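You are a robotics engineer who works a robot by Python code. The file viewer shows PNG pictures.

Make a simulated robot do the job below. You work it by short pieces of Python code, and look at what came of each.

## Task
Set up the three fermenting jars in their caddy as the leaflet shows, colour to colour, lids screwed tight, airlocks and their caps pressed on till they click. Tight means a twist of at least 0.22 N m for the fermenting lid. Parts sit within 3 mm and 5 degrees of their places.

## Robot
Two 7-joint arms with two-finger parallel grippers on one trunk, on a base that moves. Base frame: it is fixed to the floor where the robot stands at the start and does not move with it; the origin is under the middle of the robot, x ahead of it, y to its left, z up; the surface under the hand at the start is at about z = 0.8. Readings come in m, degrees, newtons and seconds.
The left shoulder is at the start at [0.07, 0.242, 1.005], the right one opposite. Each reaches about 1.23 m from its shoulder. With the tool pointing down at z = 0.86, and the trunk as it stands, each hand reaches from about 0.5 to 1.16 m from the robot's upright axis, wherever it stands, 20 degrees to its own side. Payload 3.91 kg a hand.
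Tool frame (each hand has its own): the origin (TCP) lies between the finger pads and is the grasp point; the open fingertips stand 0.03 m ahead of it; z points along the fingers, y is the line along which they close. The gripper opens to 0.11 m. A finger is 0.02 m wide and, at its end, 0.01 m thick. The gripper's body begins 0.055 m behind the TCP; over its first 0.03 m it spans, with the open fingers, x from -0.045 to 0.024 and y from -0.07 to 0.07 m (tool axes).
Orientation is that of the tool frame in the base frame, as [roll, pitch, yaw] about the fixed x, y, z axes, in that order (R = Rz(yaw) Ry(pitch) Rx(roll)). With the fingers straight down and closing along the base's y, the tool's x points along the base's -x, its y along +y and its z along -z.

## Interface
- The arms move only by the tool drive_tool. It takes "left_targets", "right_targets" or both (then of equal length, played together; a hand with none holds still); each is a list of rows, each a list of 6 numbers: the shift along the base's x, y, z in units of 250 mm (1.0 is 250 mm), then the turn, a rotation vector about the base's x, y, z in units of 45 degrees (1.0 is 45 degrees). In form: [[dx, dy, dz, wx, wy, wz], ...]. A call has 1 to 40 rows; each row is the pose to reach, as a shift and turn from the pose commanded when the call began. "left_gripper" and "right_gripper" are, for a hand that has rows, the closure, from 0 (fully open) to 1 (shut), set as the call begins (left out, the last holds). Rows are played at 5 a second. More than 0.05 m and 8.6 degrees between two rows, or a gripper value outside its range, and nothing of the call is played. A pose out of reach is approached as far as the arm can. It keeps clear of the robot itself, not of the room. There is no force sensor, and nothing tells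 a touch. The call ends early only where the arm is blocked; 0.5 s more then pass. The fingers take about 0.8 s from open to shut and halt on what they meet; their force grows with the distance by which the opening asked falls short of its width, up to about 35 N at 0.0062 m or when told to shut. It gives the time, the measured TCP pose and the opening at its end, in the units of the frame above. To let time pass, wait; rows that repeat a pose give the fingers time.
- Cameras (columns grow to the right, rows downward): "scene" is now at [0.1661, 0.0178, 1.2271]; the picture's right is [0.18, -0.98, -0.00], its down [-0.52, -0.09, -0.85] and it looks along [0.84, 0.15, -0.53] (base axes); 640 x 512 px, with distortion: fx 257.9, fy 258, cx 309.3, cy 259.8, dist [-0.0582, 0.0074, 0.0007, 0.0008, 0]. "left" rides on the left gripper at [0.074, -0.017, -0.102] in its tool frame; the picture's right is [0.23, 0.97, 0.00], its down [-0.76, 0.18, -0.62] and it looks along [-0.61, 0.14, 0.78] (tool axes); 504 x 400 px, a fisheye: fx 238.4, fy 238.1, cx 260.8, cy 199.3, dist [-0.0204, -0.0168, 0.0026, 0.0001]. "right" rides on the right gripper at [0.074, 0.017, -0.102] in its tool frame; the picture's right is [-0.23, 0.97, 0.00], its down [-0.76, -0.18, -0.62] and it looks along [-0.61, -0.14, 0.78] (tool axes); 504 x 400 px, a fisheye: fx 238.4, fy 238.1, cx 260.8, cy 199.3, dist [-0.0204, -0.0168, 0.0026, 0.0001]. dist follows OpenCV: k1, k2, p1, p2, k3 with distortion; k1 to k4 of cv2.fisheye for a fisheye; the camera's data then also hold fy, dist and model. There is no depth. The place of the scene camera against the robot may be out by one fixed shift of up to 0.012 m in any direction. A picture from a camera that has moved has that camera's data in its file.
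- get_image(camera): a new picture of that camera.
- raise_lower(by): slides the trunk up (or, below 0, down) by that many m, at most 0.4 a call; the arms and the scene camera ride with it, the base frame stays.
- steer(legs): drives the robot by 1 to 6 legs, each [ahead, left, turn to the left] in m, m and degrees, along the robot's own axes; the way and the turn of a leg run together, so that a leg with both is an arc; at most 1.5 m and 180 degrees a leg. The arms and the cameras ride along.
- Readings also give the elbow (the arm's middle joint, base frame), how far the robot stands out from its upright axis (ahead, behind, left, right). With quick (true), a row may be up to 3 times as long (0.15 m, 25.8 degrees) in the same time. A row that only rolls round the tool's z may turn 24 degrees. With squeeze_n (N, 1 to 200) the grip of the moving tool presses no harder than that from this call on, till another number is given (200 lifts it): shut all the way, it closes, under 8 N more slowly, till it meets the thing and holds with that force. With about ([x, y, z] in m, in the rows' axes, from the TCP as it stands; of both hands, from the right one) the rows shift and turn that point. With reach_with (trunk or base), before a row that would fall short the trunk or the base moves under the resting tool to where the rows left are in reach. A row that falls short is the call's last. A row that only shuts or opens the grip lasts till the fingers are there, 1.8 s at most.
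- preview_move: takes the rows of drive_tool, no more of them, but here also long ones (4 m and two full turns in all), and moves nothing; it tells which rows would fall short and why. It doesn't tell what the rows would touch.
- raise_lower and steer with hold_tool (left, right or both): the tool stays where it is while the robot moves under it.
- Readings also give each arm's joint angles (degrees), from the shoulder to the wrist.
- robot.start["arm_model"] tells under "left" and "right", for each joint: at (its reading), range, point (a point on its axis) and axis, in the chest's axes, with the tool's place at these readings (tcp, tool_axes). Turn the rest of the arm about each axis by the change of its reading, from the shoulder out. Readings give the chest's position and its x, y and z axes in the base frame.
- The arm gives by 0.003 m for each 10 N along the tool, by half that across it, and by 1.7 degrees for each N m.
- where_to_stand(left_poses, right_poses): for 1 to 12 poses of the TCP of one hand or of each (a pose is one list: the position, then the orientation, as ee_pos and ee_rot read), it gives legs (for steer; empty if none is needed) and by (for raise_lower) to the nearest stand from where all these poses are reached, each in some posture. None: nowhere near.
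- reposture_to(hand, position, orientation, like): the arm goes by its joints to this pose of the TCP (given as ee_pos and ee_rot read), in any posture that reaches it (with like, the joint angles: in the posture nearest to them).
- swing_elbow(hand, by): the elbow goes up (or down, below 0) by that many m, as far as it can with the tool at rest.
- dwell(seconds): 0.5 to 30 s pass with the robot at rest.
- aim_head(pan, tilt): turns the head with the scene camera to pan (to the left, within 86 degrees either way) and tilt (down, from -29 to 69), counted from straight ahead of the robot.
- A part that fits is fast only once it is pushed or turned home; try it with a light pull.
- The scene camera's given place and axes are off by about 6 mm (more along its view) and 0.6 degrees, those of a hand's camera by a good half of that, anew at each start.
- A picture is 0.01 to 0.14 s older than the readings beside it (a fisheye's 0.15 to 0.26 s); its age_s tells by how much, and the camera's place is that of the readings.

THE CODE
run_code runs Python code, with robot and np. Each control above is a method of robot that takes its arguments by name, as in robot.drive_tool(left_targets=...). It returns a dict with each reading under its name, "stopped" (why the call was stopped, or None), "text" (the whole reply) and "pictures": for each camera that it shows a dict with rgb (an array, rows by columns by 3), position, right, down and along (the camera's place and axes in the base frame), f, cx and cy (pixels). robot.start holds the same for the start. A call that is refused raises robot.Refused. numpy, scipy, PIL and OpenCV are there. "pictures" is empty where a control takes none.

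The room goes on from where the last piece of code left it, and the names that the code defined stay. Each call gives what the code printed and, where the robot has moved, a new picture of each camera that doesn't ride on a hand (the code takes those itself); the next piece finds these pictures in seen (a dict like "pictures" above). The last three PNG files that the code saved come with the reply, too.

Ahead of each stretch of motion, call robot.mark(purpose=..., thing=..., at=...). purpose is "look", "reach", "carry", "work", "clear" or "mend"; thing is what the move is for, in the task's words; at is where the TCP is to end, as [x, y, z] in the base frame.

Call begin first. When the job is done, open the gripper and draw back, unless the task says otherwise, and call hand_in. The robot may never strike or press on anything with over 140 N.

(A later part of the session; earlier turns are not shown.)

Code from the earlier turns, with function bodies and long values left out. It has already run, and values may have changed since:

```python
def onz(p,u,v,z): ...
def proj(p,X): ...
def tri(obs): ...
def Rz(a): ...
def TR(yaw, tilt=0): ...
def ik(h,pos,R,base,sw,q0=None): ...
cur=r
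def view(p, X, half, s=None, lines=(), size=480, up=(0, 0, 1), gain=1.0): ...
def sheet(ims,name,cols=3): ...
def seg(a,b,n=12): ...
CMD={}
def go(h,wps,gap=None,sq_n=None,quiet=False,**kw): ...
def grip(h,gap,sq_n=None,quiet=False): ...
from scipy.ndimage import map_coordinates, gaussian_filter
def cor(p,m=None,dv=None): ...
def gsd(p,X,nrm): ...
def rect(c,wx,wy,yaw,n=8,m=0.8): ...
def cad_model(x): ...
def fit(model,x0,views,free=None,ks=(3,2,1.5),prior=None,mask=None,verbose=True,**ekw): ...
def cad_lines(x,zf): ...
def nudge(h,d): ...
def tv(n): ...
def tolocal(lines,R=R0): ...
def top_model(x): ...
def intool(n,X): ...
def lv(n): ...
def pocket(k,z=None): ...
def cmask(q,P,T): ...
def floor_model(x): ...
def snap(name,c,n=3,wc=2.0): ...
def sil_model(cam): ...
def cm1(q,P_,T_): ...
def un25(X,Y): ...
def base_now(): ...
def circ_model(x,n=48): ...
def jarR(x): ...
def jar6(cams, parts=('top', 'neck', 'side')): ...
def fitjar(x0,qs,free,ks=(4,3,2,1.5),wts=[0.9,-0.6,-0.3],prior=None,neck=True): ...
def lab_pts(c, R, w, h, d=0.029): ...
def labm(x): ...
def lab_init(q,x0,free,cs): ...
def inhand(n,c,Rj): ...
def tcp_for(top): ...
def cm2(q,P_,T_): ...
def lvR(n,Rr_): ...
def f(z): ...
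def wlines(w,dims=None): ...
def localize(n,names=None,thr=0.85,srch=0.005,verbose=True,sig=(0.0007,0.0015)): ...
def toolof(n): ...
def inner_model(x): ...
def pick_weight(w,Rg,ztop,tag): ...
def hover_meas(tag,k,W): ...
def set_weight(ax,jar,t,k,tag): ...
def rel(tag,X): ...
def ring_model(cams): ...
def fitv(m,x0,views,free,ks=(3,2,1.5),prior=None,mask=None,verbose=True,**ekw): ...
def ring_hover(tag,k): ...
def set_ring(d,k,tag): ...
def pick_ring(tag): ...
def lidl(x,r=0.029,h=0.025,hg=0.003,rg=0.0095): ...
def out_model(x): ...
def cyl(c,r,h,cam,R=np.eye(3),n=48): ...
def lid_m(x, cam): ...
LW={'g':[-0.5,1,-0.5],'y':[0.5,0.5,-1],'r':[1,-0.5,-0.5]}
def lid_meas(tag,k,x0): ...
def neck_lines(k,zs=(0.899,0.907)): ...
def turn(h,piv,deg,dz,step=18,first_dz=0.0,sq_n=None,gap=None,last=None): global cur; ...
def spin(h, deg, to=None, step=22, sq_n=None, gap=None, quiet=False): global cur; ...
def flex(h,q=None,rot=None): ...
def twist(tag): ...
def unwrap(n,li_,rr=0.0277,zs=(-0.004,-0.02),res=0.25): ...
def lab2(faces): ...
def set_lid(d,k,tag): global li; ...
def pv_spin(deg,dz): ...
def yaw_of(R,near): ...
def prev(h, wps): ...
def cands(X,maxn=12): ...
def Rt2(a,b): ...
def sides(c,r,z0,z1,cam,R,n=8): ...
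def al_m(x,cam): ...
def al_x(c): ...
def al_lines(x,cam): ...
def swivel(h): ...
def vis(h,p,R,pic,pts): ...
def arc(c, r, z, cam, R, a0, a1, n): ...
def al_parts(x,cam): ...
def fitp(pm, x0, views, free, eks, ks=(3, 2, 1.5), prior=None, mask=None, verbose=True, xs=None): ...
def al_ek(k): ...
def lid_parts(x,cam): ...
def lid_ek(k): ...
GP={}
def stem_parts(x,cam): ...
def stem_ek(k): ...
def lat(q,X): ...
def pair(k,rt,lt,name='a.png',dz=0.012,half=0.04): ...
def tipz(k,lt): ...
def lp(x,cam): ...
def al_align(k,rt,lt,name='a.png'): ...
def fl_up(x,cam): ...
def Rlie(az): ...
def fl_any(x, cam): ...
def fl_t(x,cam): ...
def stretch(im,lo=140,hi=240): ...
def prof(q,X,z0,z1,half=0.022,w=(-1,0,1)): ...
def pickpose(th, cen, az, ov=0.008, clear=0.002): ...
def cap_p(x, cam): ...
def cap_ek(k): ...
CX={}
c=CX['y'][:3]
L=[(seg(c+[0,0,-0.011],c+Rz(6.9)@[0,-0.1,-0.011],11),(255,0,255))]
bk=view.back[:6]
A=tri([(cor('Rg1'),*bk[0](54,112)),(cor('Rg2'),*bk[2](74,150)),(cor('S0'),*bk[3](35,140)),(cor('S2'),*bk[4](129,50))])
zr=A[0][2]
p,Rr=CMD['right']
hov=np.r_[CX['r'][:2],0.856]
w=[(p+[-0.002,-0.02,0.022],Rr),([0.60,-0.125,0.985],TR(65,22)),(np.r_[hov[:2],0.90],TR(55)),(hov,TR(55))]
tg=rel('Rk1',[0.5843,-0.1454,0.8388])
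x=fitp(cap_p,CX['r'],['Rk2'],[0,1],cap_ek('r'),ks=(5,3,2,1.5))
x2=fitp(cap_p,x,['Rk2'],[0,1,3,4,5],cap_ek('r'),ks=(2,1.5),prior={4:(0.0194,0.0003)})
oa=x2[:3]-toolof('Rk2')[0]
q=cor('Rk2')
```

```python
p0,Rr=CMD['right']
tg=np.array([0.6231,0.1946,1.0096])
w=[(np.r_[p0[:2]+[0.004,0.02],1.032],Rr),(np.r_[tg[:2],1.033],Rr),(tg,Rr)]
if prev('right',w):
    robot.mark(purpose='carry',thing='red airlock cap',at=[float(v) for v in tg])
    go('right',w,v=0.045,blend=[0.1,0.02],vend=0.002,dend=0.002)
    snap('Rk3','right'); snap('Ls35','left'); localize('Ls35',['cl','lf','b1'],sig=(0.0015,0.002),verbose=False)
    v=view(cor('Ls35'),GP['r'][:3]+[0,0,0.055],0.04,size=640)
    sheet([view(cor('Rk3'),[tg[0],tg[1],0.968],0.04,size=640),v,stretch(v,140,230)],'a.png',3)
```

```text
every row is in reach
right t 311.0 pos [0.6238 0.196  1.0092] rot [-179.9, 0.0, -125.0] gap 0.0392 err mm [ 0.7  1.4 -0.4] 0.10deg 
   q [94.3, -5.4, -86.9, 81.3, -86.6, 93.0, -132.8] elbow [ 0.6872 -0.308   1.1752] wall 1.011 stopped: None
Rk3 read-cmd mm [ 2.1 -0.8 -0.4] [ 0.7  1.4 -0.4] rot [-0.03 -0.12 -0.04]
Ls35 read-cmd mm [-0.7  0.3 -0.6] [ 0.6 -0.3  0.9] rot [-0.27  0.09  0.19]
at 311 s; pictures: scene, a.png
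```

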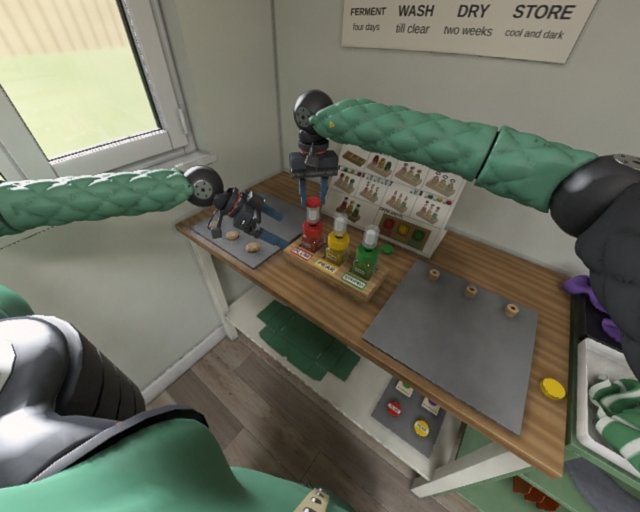

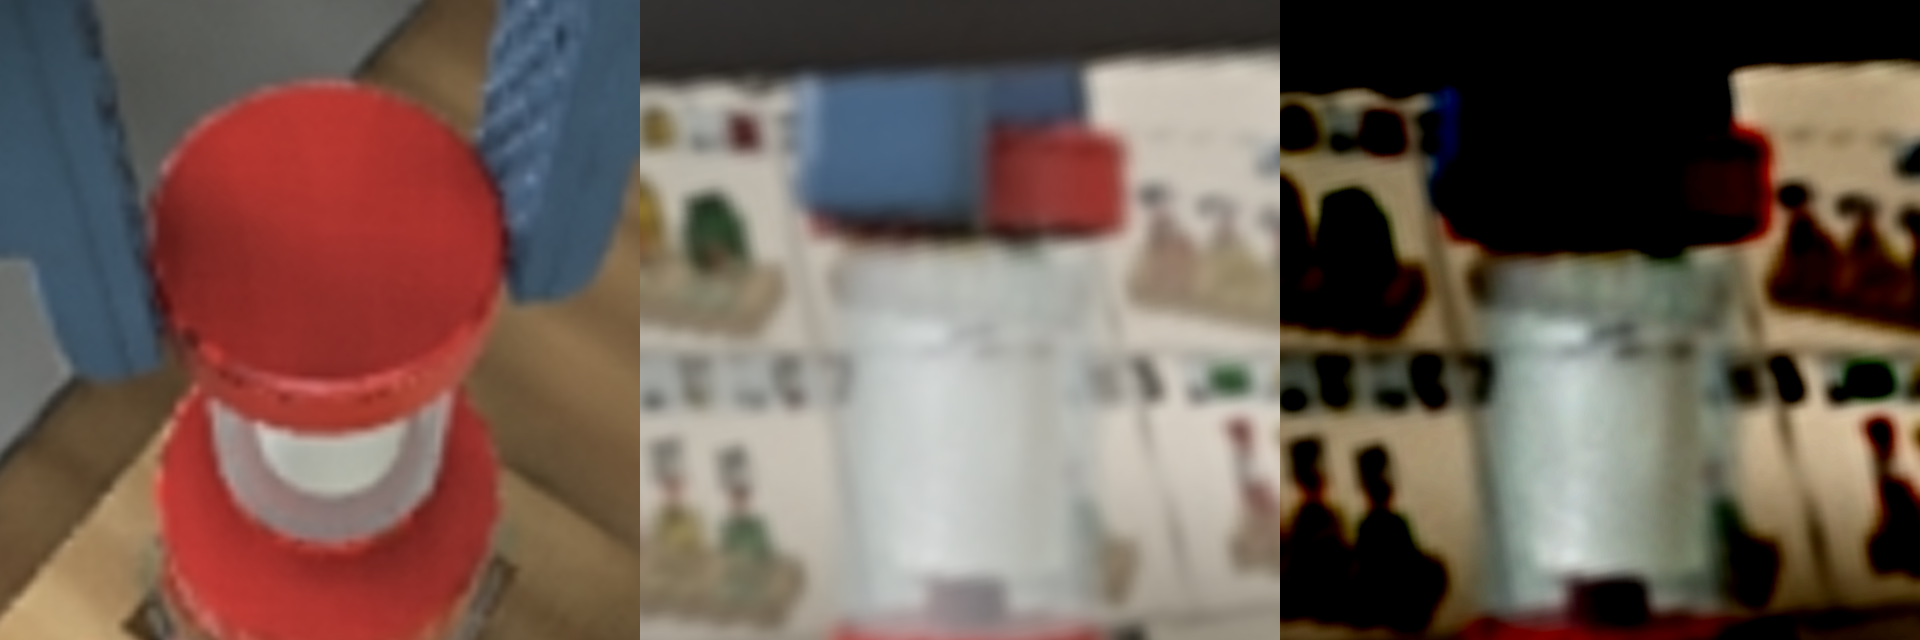

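```python
def capz(k,lt,s0=0.009,s1=0.015):
    # heights of the cap's top and bottom edge over the airlock base's top edge, left camera
    ql=cor(lt); X=GP[k][:3]; dv=X-ql['position']; dv[2]=0; dv/=np.linalg.norm(dv); n=lat(ql,X); zs=np.arange(0.045,0.09,0.0001); pr=0
    for s in np.linspace(s0,s1,7):
        P=X-dv*np.sqrt(0.0196**2-s*s)-n*s+zs[:,None]*[0,0,1]; uv=proj(ql,P)
        pr=pr+sum(w*map_coordinates(ql['rgb'][...,c],[uv[:,1],uv[:,0]],order=3) for c,w in enumerate(LW[k]))
    g=gaussian_filter(pr,5,order=1,mode='nearest'); b=zs[np.argmax(g)]+X[2]; t=zs[np.argmin(g)]+X[2]
    zl,zb=tipz(k,lt); print('   cap bottom %.4f top %.4f; over base: %.1f %.1f'%(b,t,(b-zb)*1000,(t-zb)*1000)); return b-zb,t-zb,zl
def capview(k,rt,lt,name='a.png'):
    v=view(cor(lt),GP[k][:3]+[0,0,0.04],0.045,size=640)
    sheet([view(cor(rt),np.r_[CMD['right'][0][:2],0.962],0.04,size=640),v],name,2)
capz('r','Ls35')
p,Rr=CMD['right']
robot.mark(purpose='work',thing='red airlock cap',at=[float(v) for v in p-[0,0,0.012]])
go('right',[(p+[0,0,-0.007],Rr)],v=0.002,vend=0.0015,dend=0.002)
snap('Rk4','right'); snap('Ls36','left'); localize('Ls36',['cl','lf','b1'],sig=(0.0015,0.002),verbose=False); capz('r','Ls36'); capview('r','Rk4','Ls36')
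```

```text
Ls35 lid top 0.9110 base top 0.9283  diff 17.3 mm
   cap bottom 0.9765 top 0.9885; over base: 48.2 60.2
right t 312.1 pos [0.6224 0.1937 1.0032] rot [-179.8, 0.0, -125.0] gap 0.0392 err mm [-0.7 -0.9  0.6] 0.20deg 
   q [94.0, -5.3, -87.2, 81.7, -86.9, 92.7, -132.6] elbow [ 0.6844 -0.3081  1.171 ] wall 1.011 stopped: None
Rk4 read-cmd mm [ 0.5 -0.6  0.2] [-0.7 -0.9  0.6] rot [-0.11 -0.17 -0.01]
Ls36 read-cmd mm [-0.6  0.1 -0.7] [ 0.7 -0.4  0.8] rot [-0.27  0.1   0.18]
Ls36 lid top 0.9113 base top 0.9287  diff 17.4 mm
   cap bottom 0.9728 top 0.9845; over base: 44.1 55.8
at 312 s; pictures: scene, a.png
```

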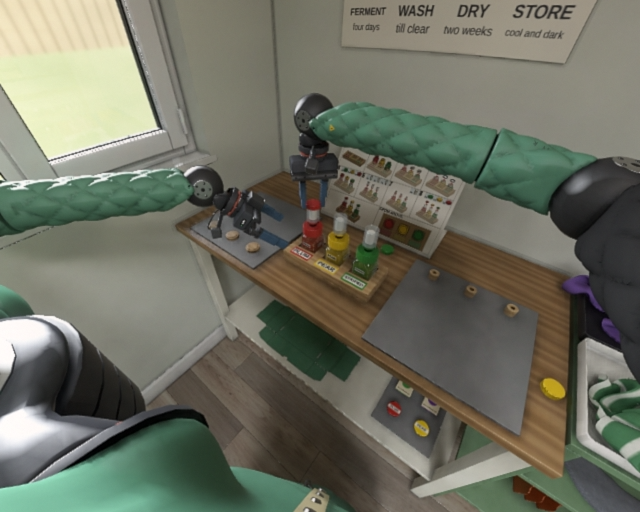

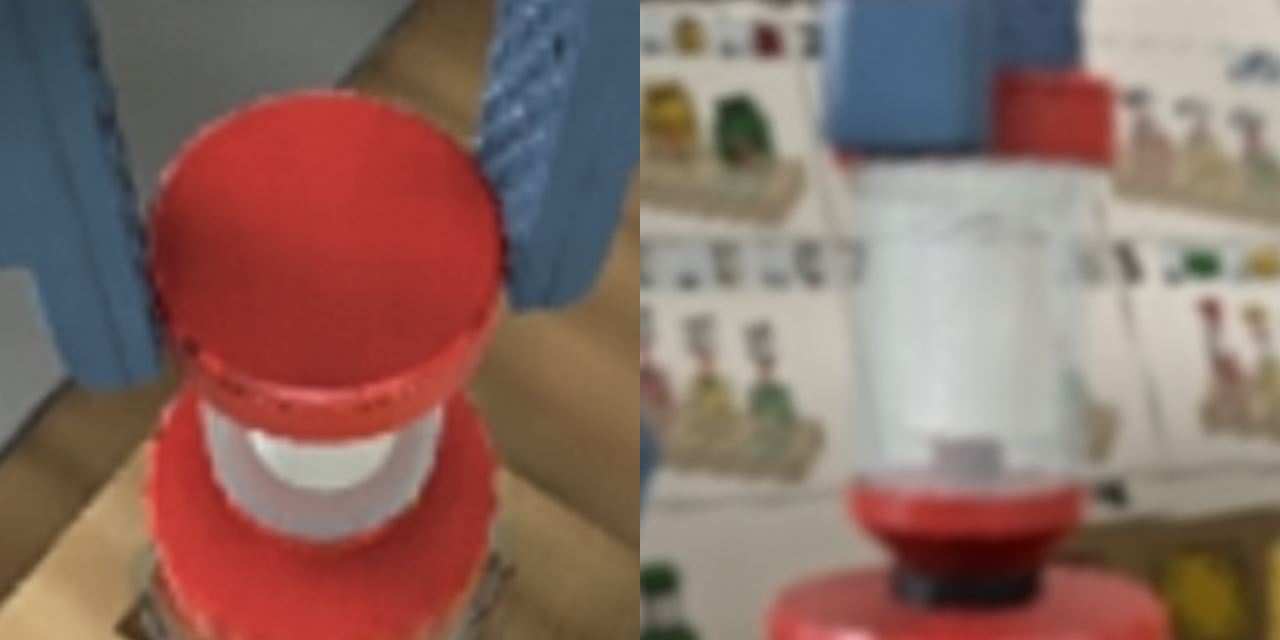

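```python
p,Rr=CMD['right']
go('right',[(p+[-0.0003,0.0006,0],Rr),(p+[-0.0003,0.0006,-0.003],Rr)],v=0.0012,vend=0.0012,blend=0.0003)
snap('Rk5','right'); snap('Ls37','left'); localize('Ls37',['cl','lf','b1'],sig=(0.0015,0.002),verbose=False); capz('r','Ls37'); capview('r','Rk5','Ls37')
```

```text
right t 312.9 pos [0.6225 0.195  0.9997] rot [-179.8, -0.1, -125.1] gap 0.0392 err mm [-0.3 -0.2  0.1] 0.24deg 
   q [93.8, -5.4, -87.4, 81.5, -87.0, 92.6, -132.7] elbow [ 0.6854 -0.3114  1.1695] wall 1.015 stopped: None
Rk5 read-cmd mm [-0.6 -0.7  0.4] [-0.3 -0.2  0.1] rot [-0.19 -0.07 -0.05]
Ls37 read-cmd mm [-0.6  0.1 -0.6] [ 0.7 -0.5  0.9] rot [-0.27  0.09  0.19]
Ls37 lid top 0.9113 base top 0.9287  diff 17.4 mm
   cap bottom 0.9689 top 0.9810; over base: 40.2 52.3
at 313 s; pictures: scene, a.png
```

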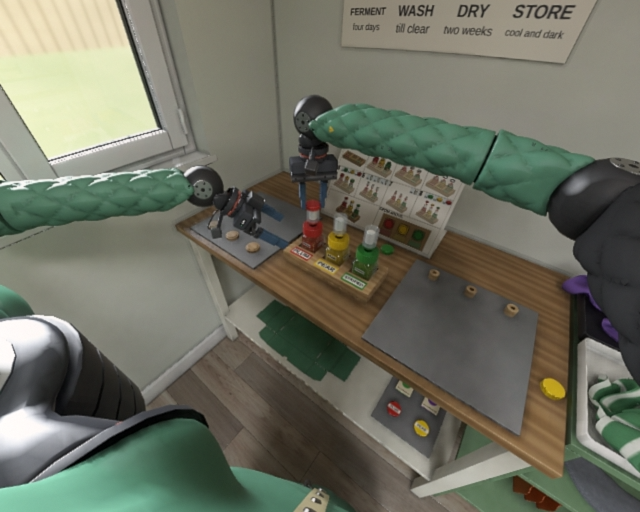

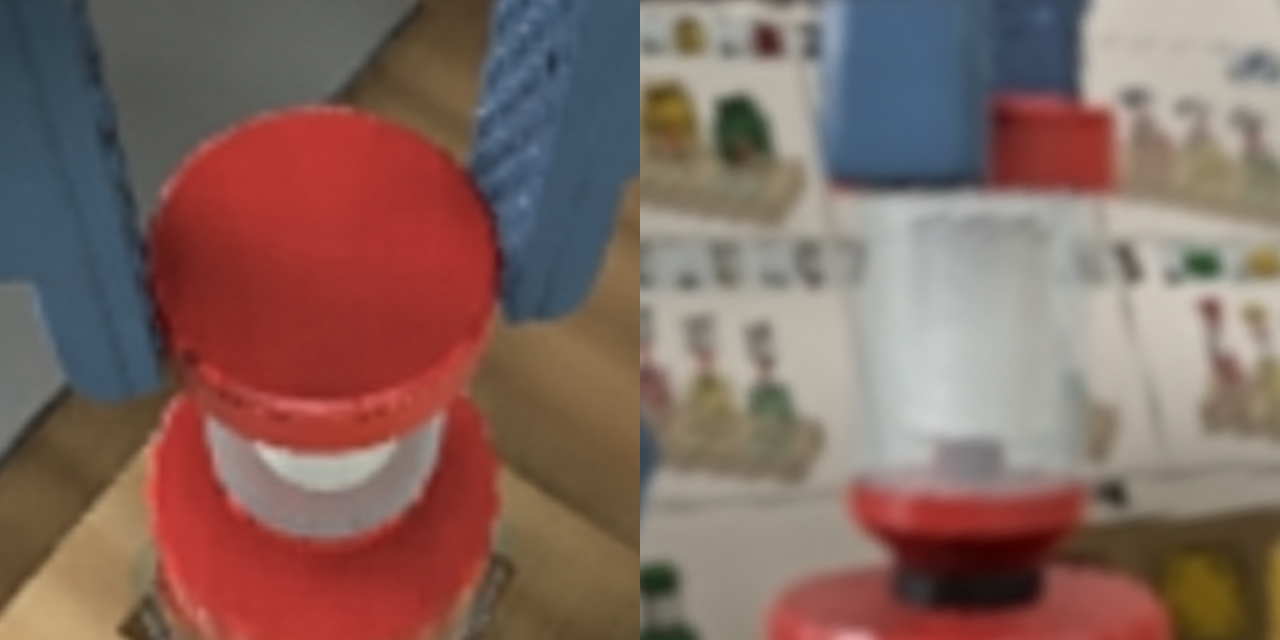

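```python
p,Rr=CMD['right']
go('right',[(p+[0,0,-0.0095],Rr)],v=0.002,vend=0.002)
snap('Rk6','right'); snap('Ls38','left'); localize('Ls38',['cl','lf','b1'],sig=(0.0015,0.002),verbose=False); capz('r','Ls38'); capview('r','Rk6','Ls38')
```

```text
right t 314.5 pos [0.6234 0.1944 0.9963] rot [-179.6, 0.2, -125.1] gap 0.0392 err mm [ 0.6 -0.8  6.2] 0.46deg 
   q [93.6, -5.4, -87.6, 81.5, -87.4, 92.2, -132.7] elbow [ 0.6832 -0.3083  1.1674] wall 1.011 stopped: None
Rk6 read-cmd mm [ 1.7 -1.2  4.8] [ 0.6 -0.8  6.2] rot [-0.01 -0.39 -0.1 ]
Ls38 read-cmd mm [-0.7  0.  -0.8] [ 0.6 -0.6  0.7] rot [-0.27  0.1   0.18]
Ls38 lid top 0.9112 base top 0.9286  diff 17.5 mm
   cap bottom 0.9656 top 0.9772; over base: 37.0 48.6
at 315 s; pictures: scene, a.png
```

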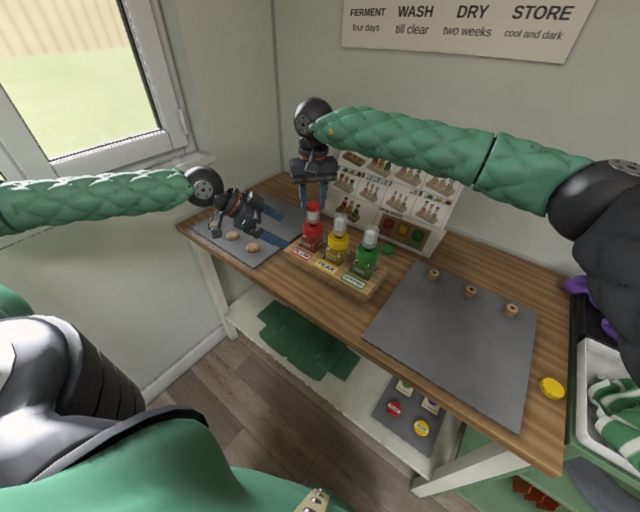

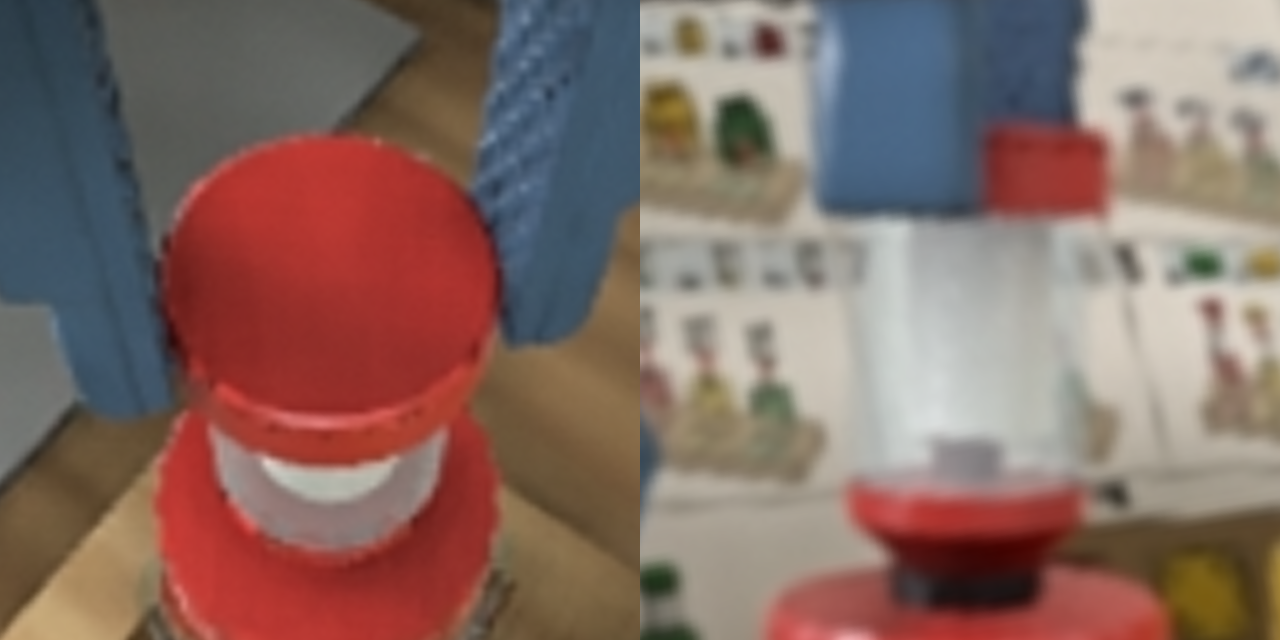

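```python
p,Rr=CMD['right']; zN=0.9960
go('right',[(np.r_[p[:2],zN+0.006],Rr)],v=0.004,vend=0.002)
snap('Ls39','left'); localize('Ls39',['cl','lf','b1'],sig=(0.0015,0.002),verbose=False)
GP['r'][2]+=0.002; capz('r','Ls39'); GP['r'][2]-=0.002
sheet([view(cor(n),GP['r'][:3]+[0,0,0.01],0.08,size=720) for n in ('Ls38','Ls39')],'a.png',2)
```

```text
right t 315.8 pos [0.6227 0.1953 1.0004] rot [-179.7, 0.1, -125.1] gap 0.0394 err mm [-0.1  0.1 -1.6] 0.33deg 
   q [93.9, -5.4, -87.4, 81.7, -87.1, 92.5, -132.6] elbow [ 0.6821 -0.3095  1.1702] wall 1.012 stopped: None
Ls39 read-cmd mm [-0.6  0.3 -0.5] [ 0.6 -0.6  1.3] rot [-0.24  0.08  0.12]
Ls39 lid top 0.9146 base top 0.9321  diff 17.5 mm
   cap bottom 0.9693 top 0.9813; over base: 37.2 49.2
at 316 s; pictures: scene, a.png
```

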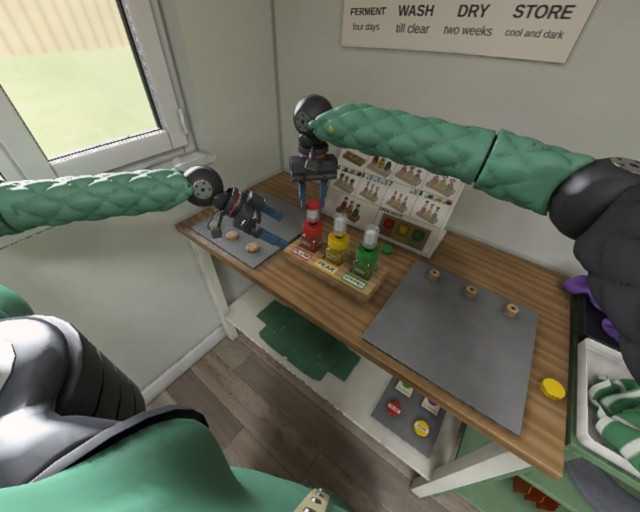

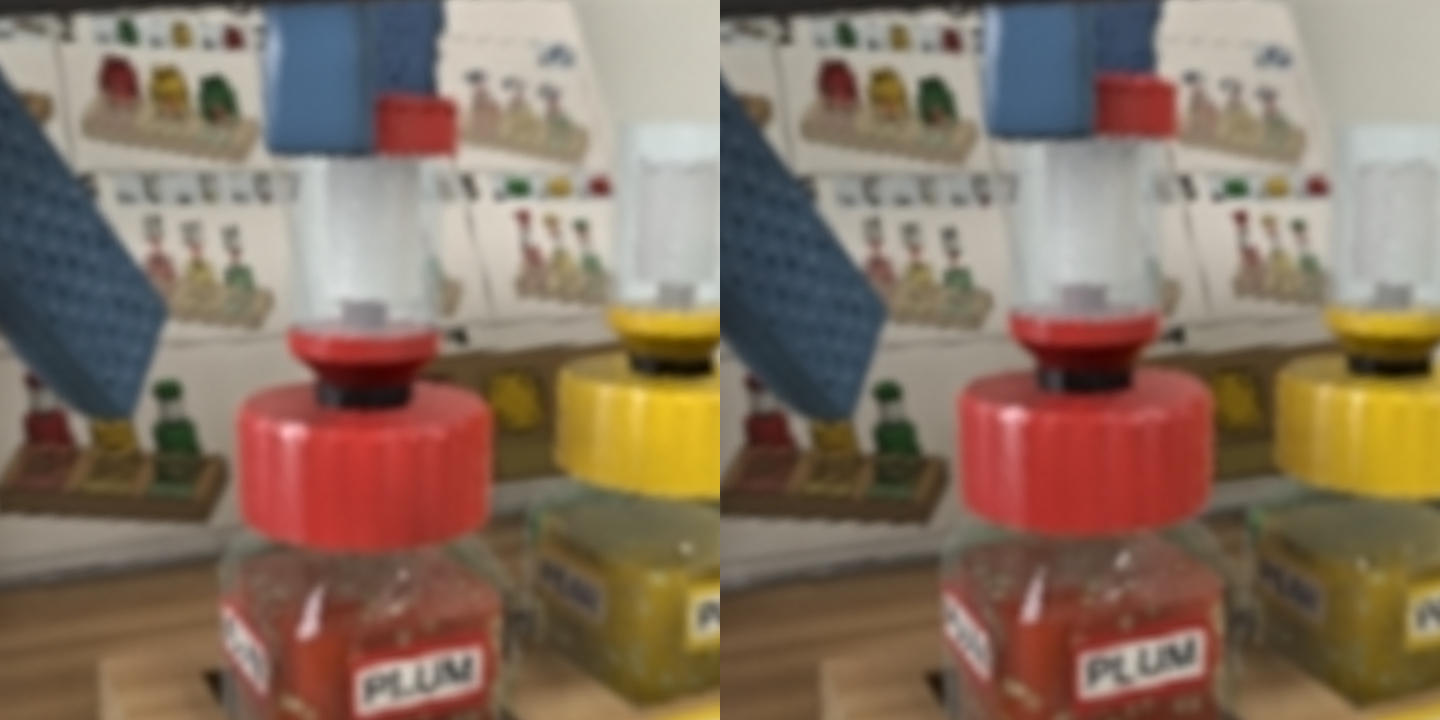

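```python
p,Rr=CMD['right']
go('right',[(np.r_[p[:2],zN-0.0008],Rr)],v=0.003,vend=0.002,quiet=True)
robot.mark(purpose='clear',thing='red airlock cap',at=[float(v) for v in CMD['right'][0]])
grip('right',0.055,quiet=True); print(cur['right_finger_gap'])
p,Rr=CMD['right']; hov=np.r_[CX['y'][:2]+[0,0.001],0.849]
w=[(p+[0,0,0.038],Rr),([0.652,-0.10,1.035],TR(56)),(np.r_[hov[:2],0.94],TR(58)),(hov,TR(58))]
if cur['right_finger_gap']>0.05 and prev('right',w):
    robot.mark(purpose='reach',thing='yellow airlock cap',at=[float(hov[0]),float(hov[1]),0.831])
    go('right',w,v=0.045,blend=[0.015,0.1,0.05],vend=0.003,dend=0.003)
    snap('Rk7','right'); snap('Ls40','left'); localize('Ls40',['cl','lf','b1'],sig=(0.0015,0.002),verbose=False); capz('r','Ls40')
    x0=CX['y'].copy(); x0[3:6]=[0.0202,0.0196,0.0124]
    x=fitp(cap_p,x0,['Rk7'],[0,1],cap_ek('y'),ks=(8,5,3,2,1.5)); x2=fitp(cap_p,x,['Rk7'],[0,1,2],cap_ek('y'),ks=(2,1.5)); print(x[:3]-toolof('Rk7')[0],x2[:3]-toolof('Rk7')[0])
    q=cor('Rk7'); sheet([view(q,x[:3],0.08,size=720,lines=[p[0] for p in cap_p(x,q['position'])]),view(cor('Ls40'),GP['r'][:3]+[0,0,0.02],0.07,size=720)],'a.png',2)
```

```text
0.0551
every row is in reach
right t 322.1 pos [ 0.6742 -0.4456  0.8484] rot [179.8, 0.1, -121.9] gap 0.0551 err mm [-0.5 -1.1 -0.6] 0.25deg 
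   q [81.4, 66.5, -91.8, 132.0, -99.2, 84.7, -157.0] elbow [ 0.5586 -0.9328  1.094 ] wall 1.617 stopped: None
Rk7 read-cmd mm [ 1.3 -1.2  0. ] [-0.5 -1.1 -0.6] rot [0.16 0.16 0.09]
Ls40 read-cmd mm [-0.4 -0.2 -0.6] [ 0.8 -0.8  0.9] rot [-0.27  0.1   0.13]
Ls40 lid top 0.9111 base top 0.9286  diff 17.5 mm
   cap bottom 0.9657 top 0.9773; over base: 37.1 48.7
[ 0.6751 -0.4456  0.8106  0.0202  0.0196  0.0124  0.      0.    ] n [[25, 14]] med px 0.20
[ 0.6754 -0.4452  0.8095  0.0202  0.0196  0.0124  0.      0.    ] n [[25, 14]] med px 0.19
[ 0.0002 -0.0005 -0.0383] [ 0.0005 -0.0001 -0.0393]
at 322 s; pictures: scene, a.png
```

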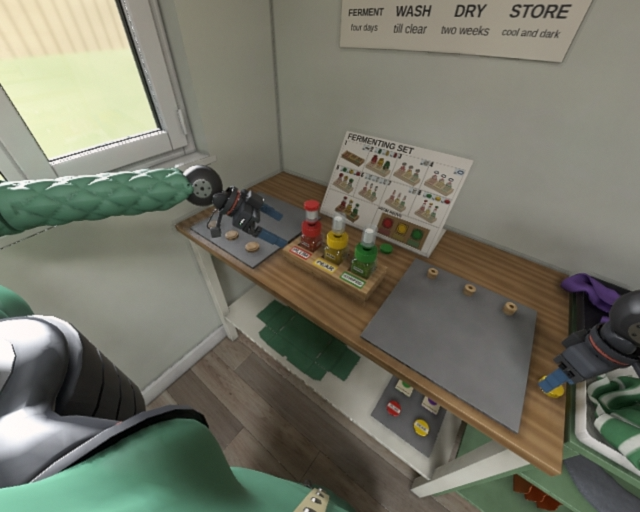

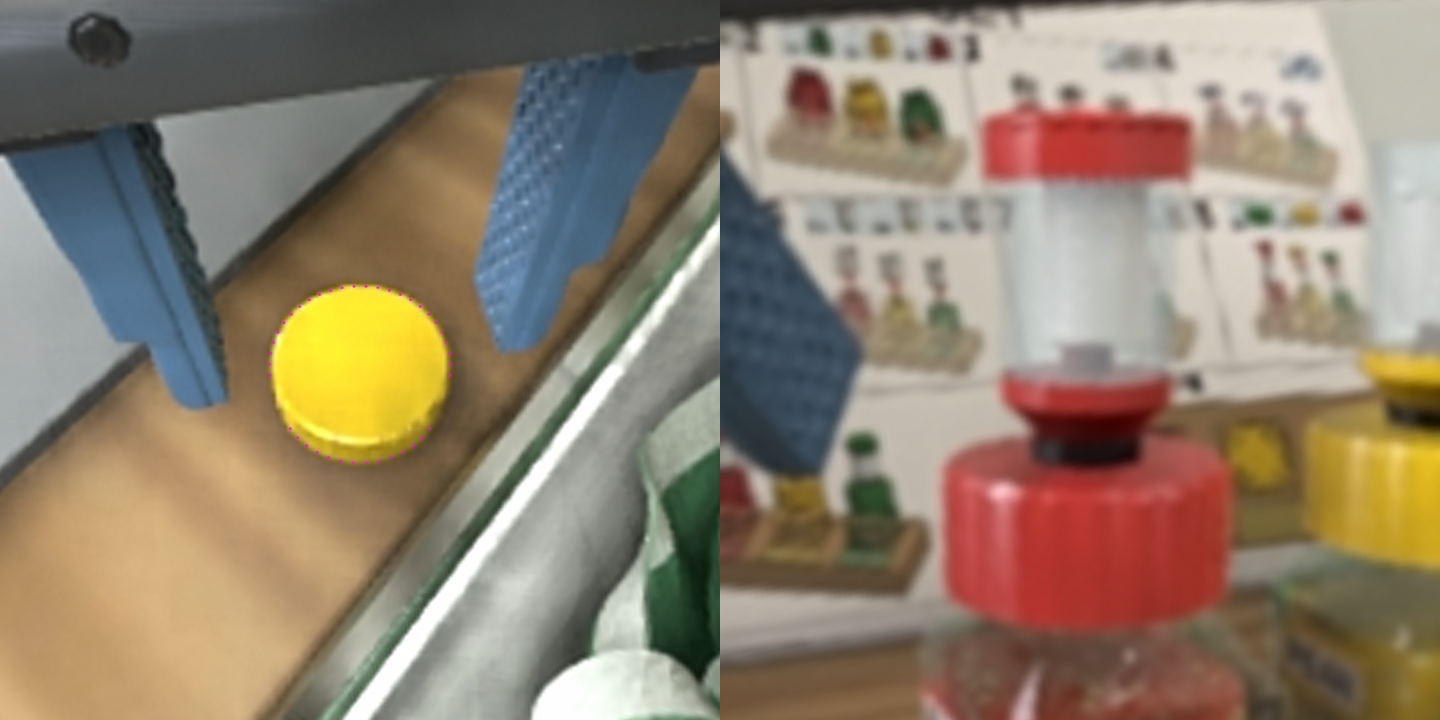

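```python
tg=rel('Rk7',[0.6752,-0.4454,0.8307]); print(tg)
go('right',[(tg,TR(58))],gap=0.049,v=0.012,vend=0.003)
grip('right',0.0,sq_n=25); snap('Rk8','right')
x=fitp(cap_p,x,['Rk8'],[0,1],cap_ek('y'),ks=(5,3,2,1.5)); x2=fitp(cap_p,x,['Rk8'],[0,1,2],cap_ek('y'),ks=(2,1.5)); oa=x[:3]-toolof('Rk8')[0]; print(oa,x2[:3]-toolof('Rk8')[0])
q=cor('Rk8'); sheet([view(q,x[:3],0.035,size=600,lines=l) for l in ([],[p[0] for p in cap_p(x,q['position'])])],'b.png',2)
if 0.038<cur['right_finger_gap']<0.0405 and np.hypot(*oa[:2])<0.002:
    p0,Rr=CMD['right']; tg=np.array([0.6338,0.1080,1.0102])-np.r_[oa[:2]+[0.0002,0.0003],0]
    w=[(np.r_[p0[:2]+[0,0.004],0.93],Rr),([0.655,-0.12,1.032],TR(55)),(np.r_[tg[:2],1.033],TR(52)),(tg,TR(52))]
    if prev('right',w):
        robot.mark(purpose='carry',thing='yellow airlock cap',at=[float(v) for v in tg])
        go('right',w,v=0.045,blend=[0.06,0.1,0.02],vend=0.0015,dend=0.002)
        snap('Rk9','right'); snap('Ls41','left'); localize('Ls41',['cl','lf','b1'],sig=(0.0015,0.002),verbose=False); capz('y','Ls41')
        v=view(cor('Ls41'),GP['y'][:3]+[0,0,0.047],0.04,size=640)
        sheet([view(cor('Rk9'),[tg[0],tg[1],0.968],0.04,size=640),v,stretch(v,140,230)],'a.png',3)
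```

```text
[ 0.675  -0.4448  0.8308]
right t 323.0 pos [ 0.6745 -0.4449  0.8307] rot [179.8, 0.0, -121.9] gap 0.0491 err mm [-0.5 -0.1 -0.1] 0.22deg 
   q [79.8, 66.3, -92.5, 131.5, -101.1, 83.6, -157.0] elbow [ 0.5576 -0.9307  1.0848] wall 1.614 stopped: None
right t 324.4 pos [ 0.6745 -0.4442  0.8306] rot [179.9, 0.0, -121.9] gap 0.0395 err mm [-0.5  0.6 -0.2] 0.14deg 
   q [79.8, 66.2, -92.5, 131.5, -101.2, 83.7, -156.9] elbow [ 0.5571 -0.9317  1.0863] wall 1.615 stopped: None
Rk8 read-cmd mm [ 0.4 -0.8 -1. ] [-0.5  0.6 -0.2] rot [-0.05  0.05  0.07]
[ 0.6754 -0.4442  0.8106  0.0202  0.0196  0.0124  0.      0.    ] n [[26, 14]] med px 0.21
[ 0.6753 -0.4443  0.8109  0.0202  0.0196  0.0124  0.      0.    ] n [[26, 14]] med px 0.18
[ 0.0005  0.0007 -0.0199] [ 0.0003  0.0006 -0.0196]
every row is in reach
right t 328.7 pos [0.6337 0.1083 1.0099] rot [179.7, 0.0, -128.2] gap 0.0395 err mm [ 0.6  1.3 -0.3] 0.36deg 
   q [94.0, 4.0, -86.6, 93.1, -86.1, 93.0, -127.3] elbow [ 0.7157 -0.3905  1.1765] wall 1.097 stopped: None
Rk9 read-cmd mm [ 1.1  0.6 -0.4] [ 0.6  1.3 -0.3] rot [ 0.15  0.19 -0.22]
Ls41 read-cmd mm [-0.9  0.4 -0.7] [ 0.4 -0.2  0.9] rot [-0.27  0.09  0.14]
Ls41 lid top 0.9111 base top 0.9287  diff 17.6 mm
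   cap bottom 0.9781 top 0.9914; over base: 49.4 62.7
at 329 s; pictures: scene, b.png, a.png
```

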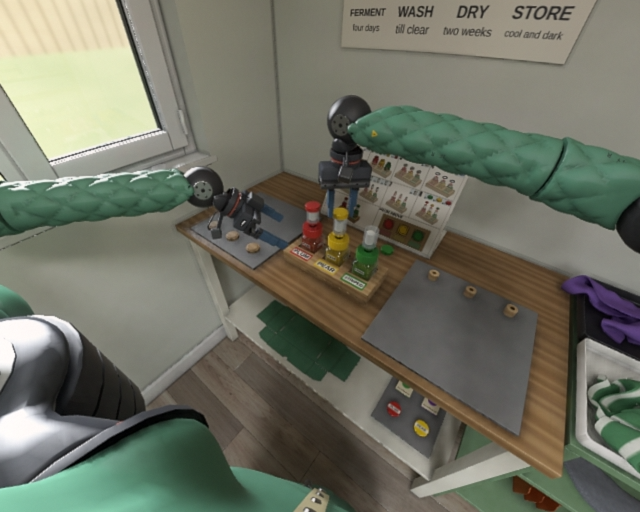

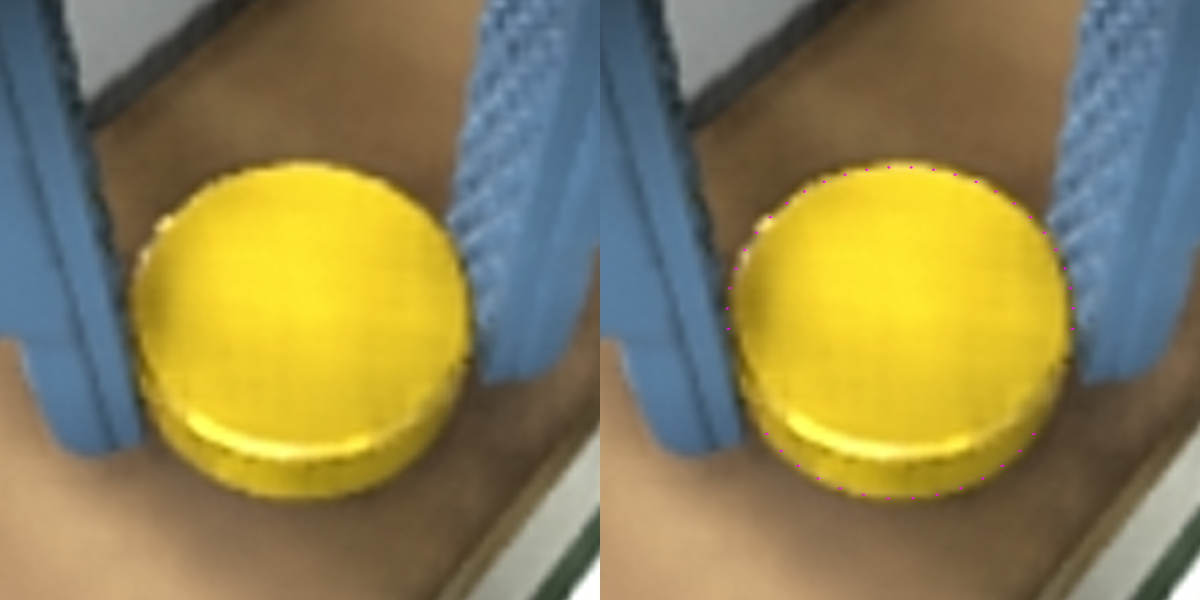

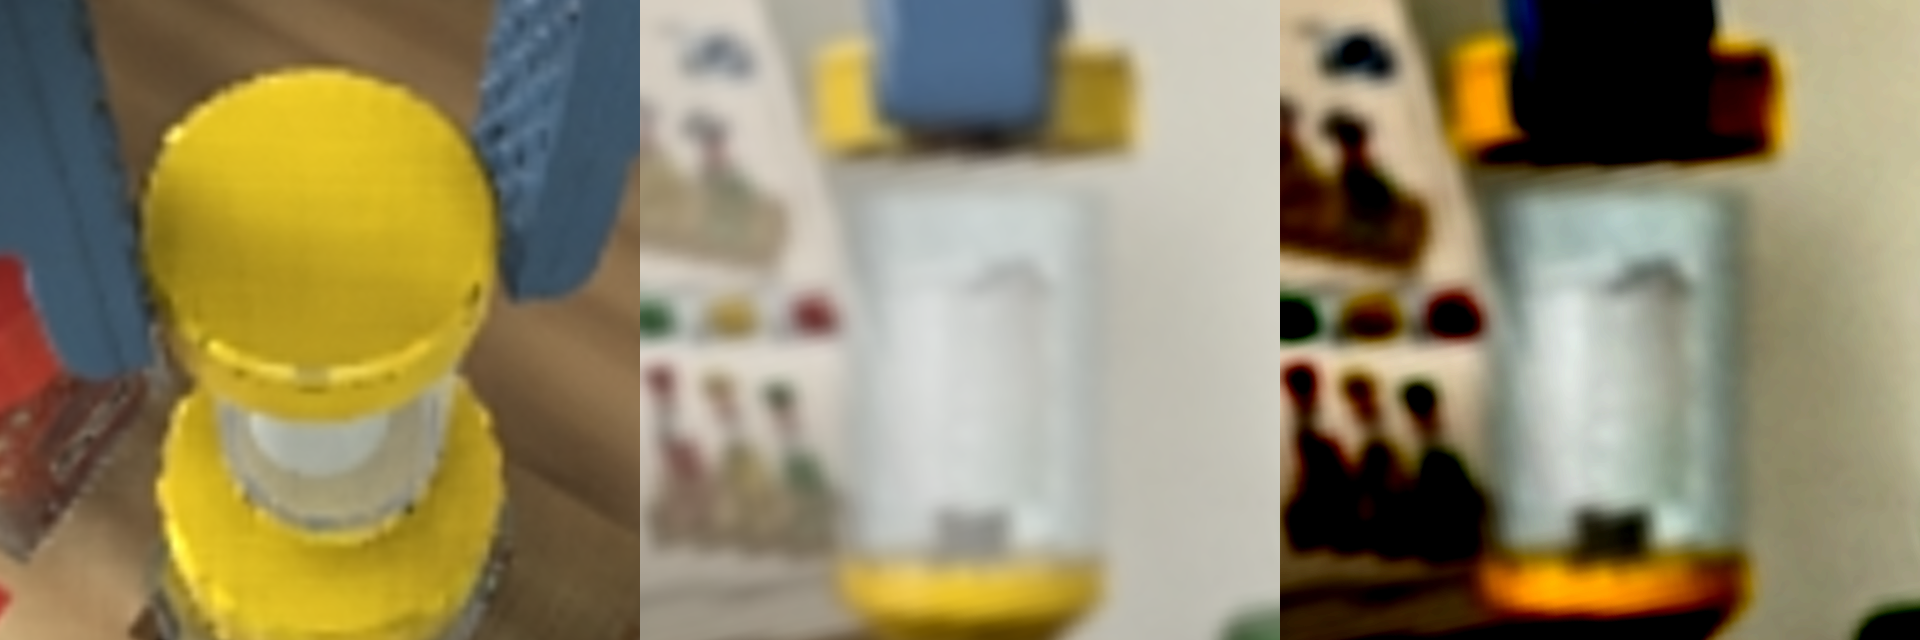

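```python
def fl_off(k,n,top=True,side=False):
    q=cor(n); g0=GP[k].copy(); c=dict(wts=LW[k],pol=1,sm=0.5,minc=2)
    def lp2(x,cam):
        cc=np.array(x[:3]); I=np.eye(3)
        return (arc(cc,x[3],-0.001,cam,I,60,110,8),arc(cc,x[3],-0.001,cam,I,250,300,8),arc(cc,x[3],-x[4],cam,I,-60,60,14))
    g=fitp(lp2,g0,[q],[0,1,3],[c,c,c],ks=(6,4,3,2),prior={3:(0.028,0.0005)},verbose=False)
    def cupp(x,cam): return (sides(x[:3],x[3],0.001,0.014,cam,np.eye(3),8),)
    cu=fitp(cupp,np.r_[g[:2],0.9287,0.0166],[q],[0,1,3],[dict(wts=[0,0,1],sm=0.5)],ks=(2.5,2,1.5),prior={0:(g[0],0.002),1:(g[1],0.002)},verbose=False)
    w=dict(wts=[0,0,1],pol=1,sm=0.5,minc=1.5)
    f=fitp(fl_t,np.r_[g[:2],0.9345,0.0103,0.0291,0,0],[q],[0,1],[w if top else None,w,dict(w,pol=0) if top else None],ks=(4,3,2,1.5),verbose=False)
    nr=lat(q,g); print(n,'float - lid lateral %.1f, - cup %.1f'%((f[:3]-g[:3])@nr*1000,(f[:3]-cu[:3])@nr*1000),'xy',np.round((f[:2]-g[:2])*1000,1),'nr',np.round(nr,2))
    return view(q,f[:3]+[0,0,0.005],0.03,size=600,lines=[p[0] for p in fl_t(f,q['position'])]+[(p[0],(0,0,255)) for p in lp2(g,q['position'])+cupp(cu,q['position'])])
sheet([fl_off('y','Rf10'),fl_off('y','Rk9',False),fl_off('r','Rf5'),fl_off('r','Rk3',False),view(cor('Rf14'),[0.634,0.109,0.945],0.03,size=600),view(cor('Rf16'),[0.634,0.109,0.945],0.03,size=600)],'a.png',3)
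sheet([stretch(view(cor(n),GP['y'][:3]+[0,0,0.04],0.03,size=480),150,235) for n in ('Ls30','Ls34','Ls37','Ls41')],'b.png',4)
```

```text
Rf10 float - lid lateral 1.1, - cup 1.4 xy [-0.5  1. ] nr [-0.52  0.85  0.  ]
Rk9 float - lid lateral 2.0, - cup 2.0 xy [-1.1  1.7] nr [-0.63  0.78  0.  ]
Rf5 float - lid lateral -0.2, - cup -0.0 xy [-0.4 -0.7] nr [-0.69  0.73  0.  ]
Rk3 float - lid lateral -0.2, - cup -0.3 xy [-0.7 -0.9] nr [-0.68  0.74  0.  ]
at 329 s; pictures: a.png, b.png
```

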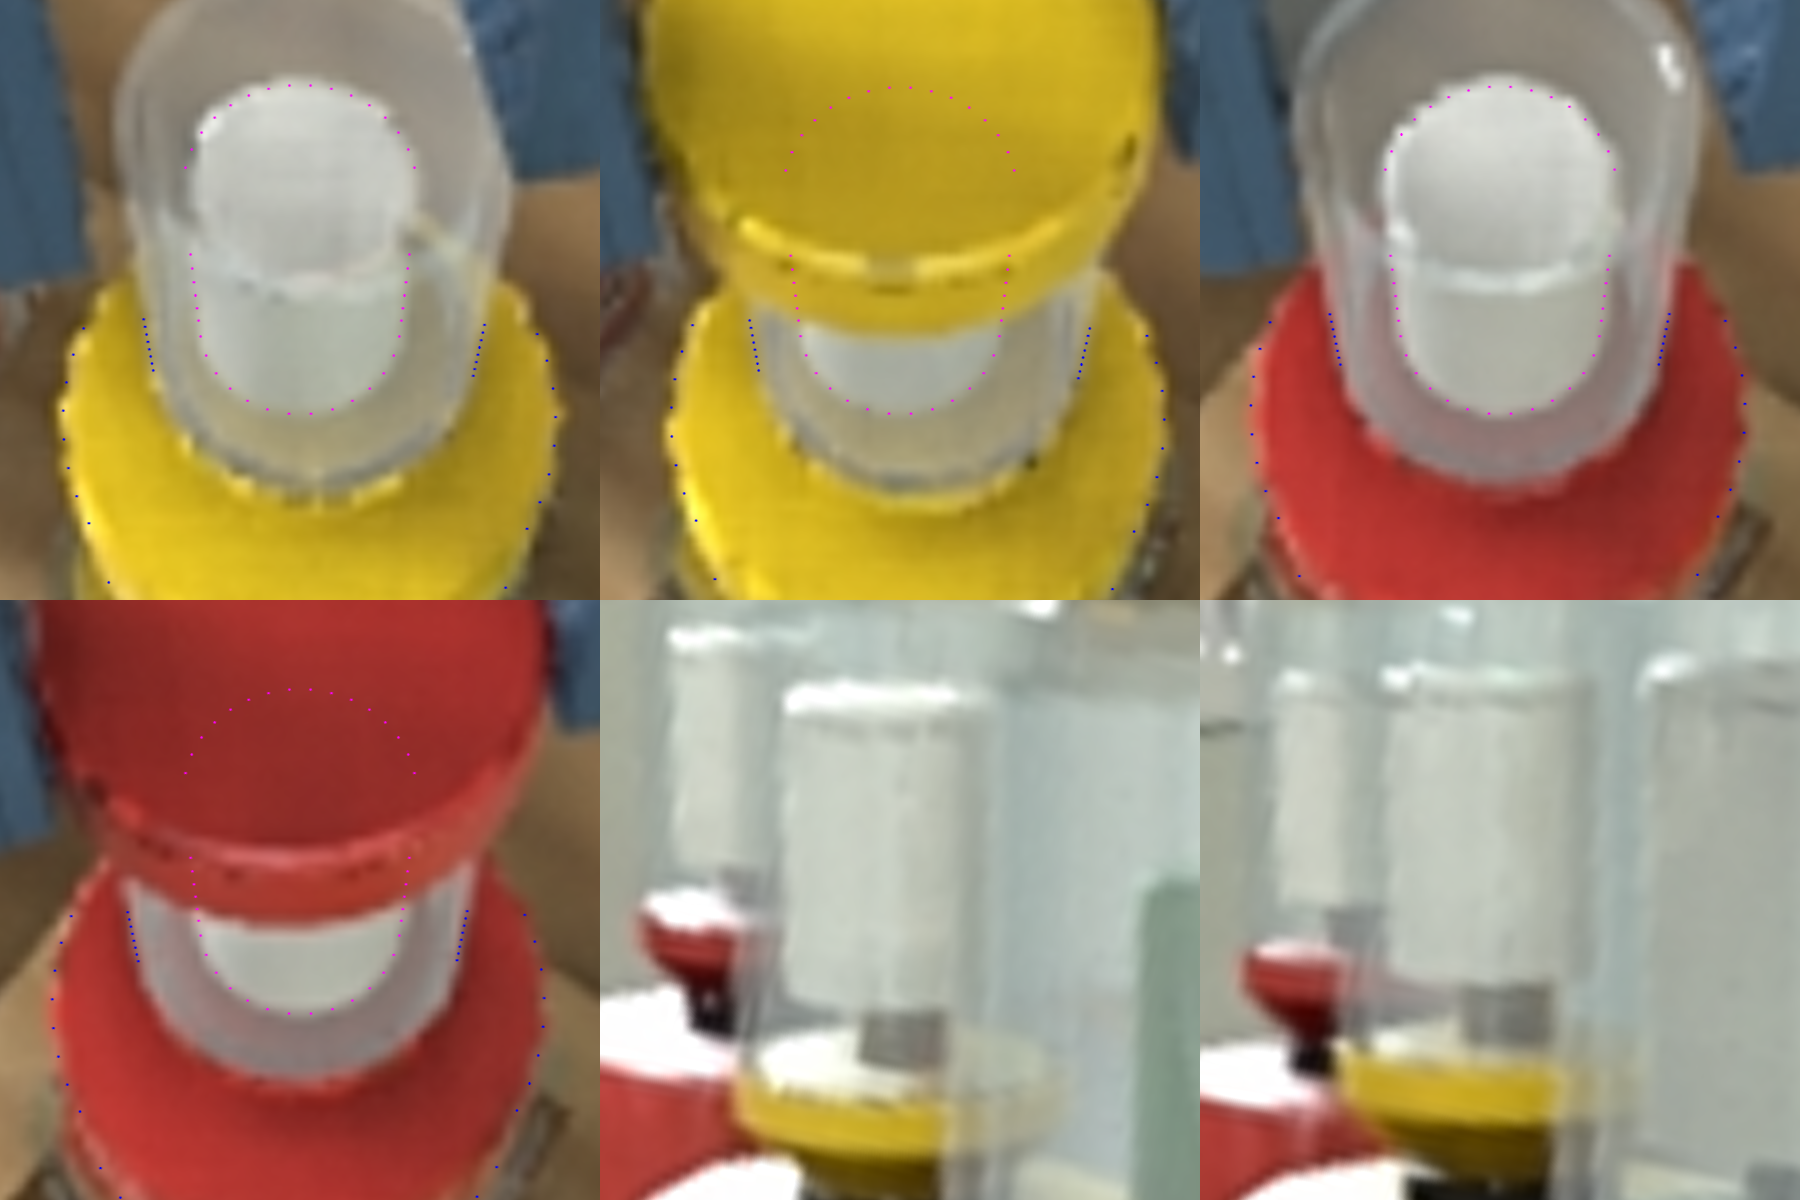

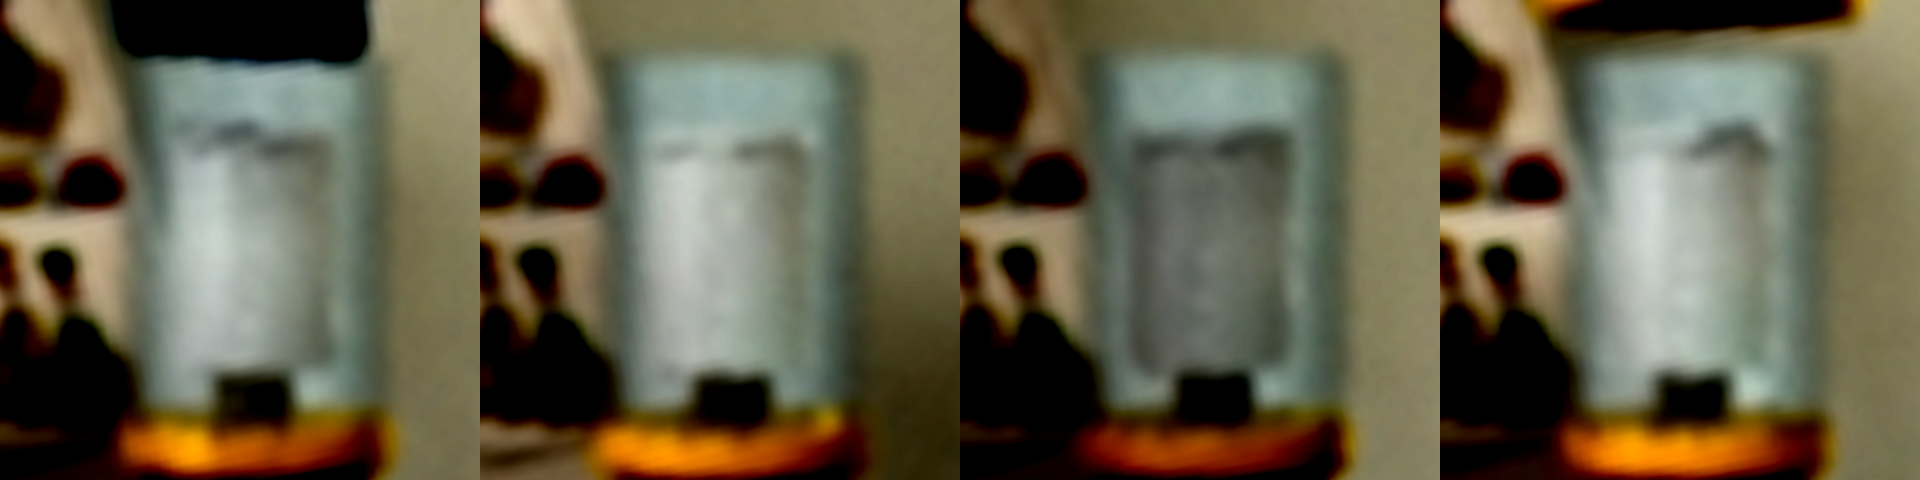

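```python
p,Rr=CMD['right']
go('right',[(p+[0.0015,-0.0002,-0.0025],Rr)],v=0.001,vend=0.001)
snap('Rk10','right'); snap('Ls42','left'); localize('Ls42',['cl','lf','b1'],sig=(0.0015,0.002),verbose=False); capz('y','Ls42')
v=view(cor('Ls42'),GP['y'][:3]+[0,0,0.047],0.04,size=640)
sheet([view(cor('Rk10'),np.r_[CMD['right'][0][:2],0.968],0.04,size=640),v,stretch(v,140,230)],'a.png',3)
```

```text
right t 329.7 pos [0.6353 0.1076 1.0065] rot [179.7, 0.0, -128.2] gap 0.0395 err mm [ 0.7  0.8 -1.2] 0.36deg 
   q [93.8, 4.1, -86.8, 93.1, -86.3, 92.9, -127.5] elbow [ 0.7139 -0.3926  1.1713] wall 1.099 stopped: None
Rk10 read-cmd mm [ 1.2 -0.4 -1.9] [ 0.7  0.8 -1.2] rot [ 0.13  0.22 -0.22]
Ls42 read-cmd mm [-0.6  0.  -0.6] [ 0.7 -0.5  0.9] rot [-0.27  0.1   0.13]
Ls42 lid top 0.9112 base top 0.9287  diff 17.5 mm
   cap bottom 0.9746 top 0.9867; over base: 45.9 58.0
at 330 s; pictures: scene, a.png
```

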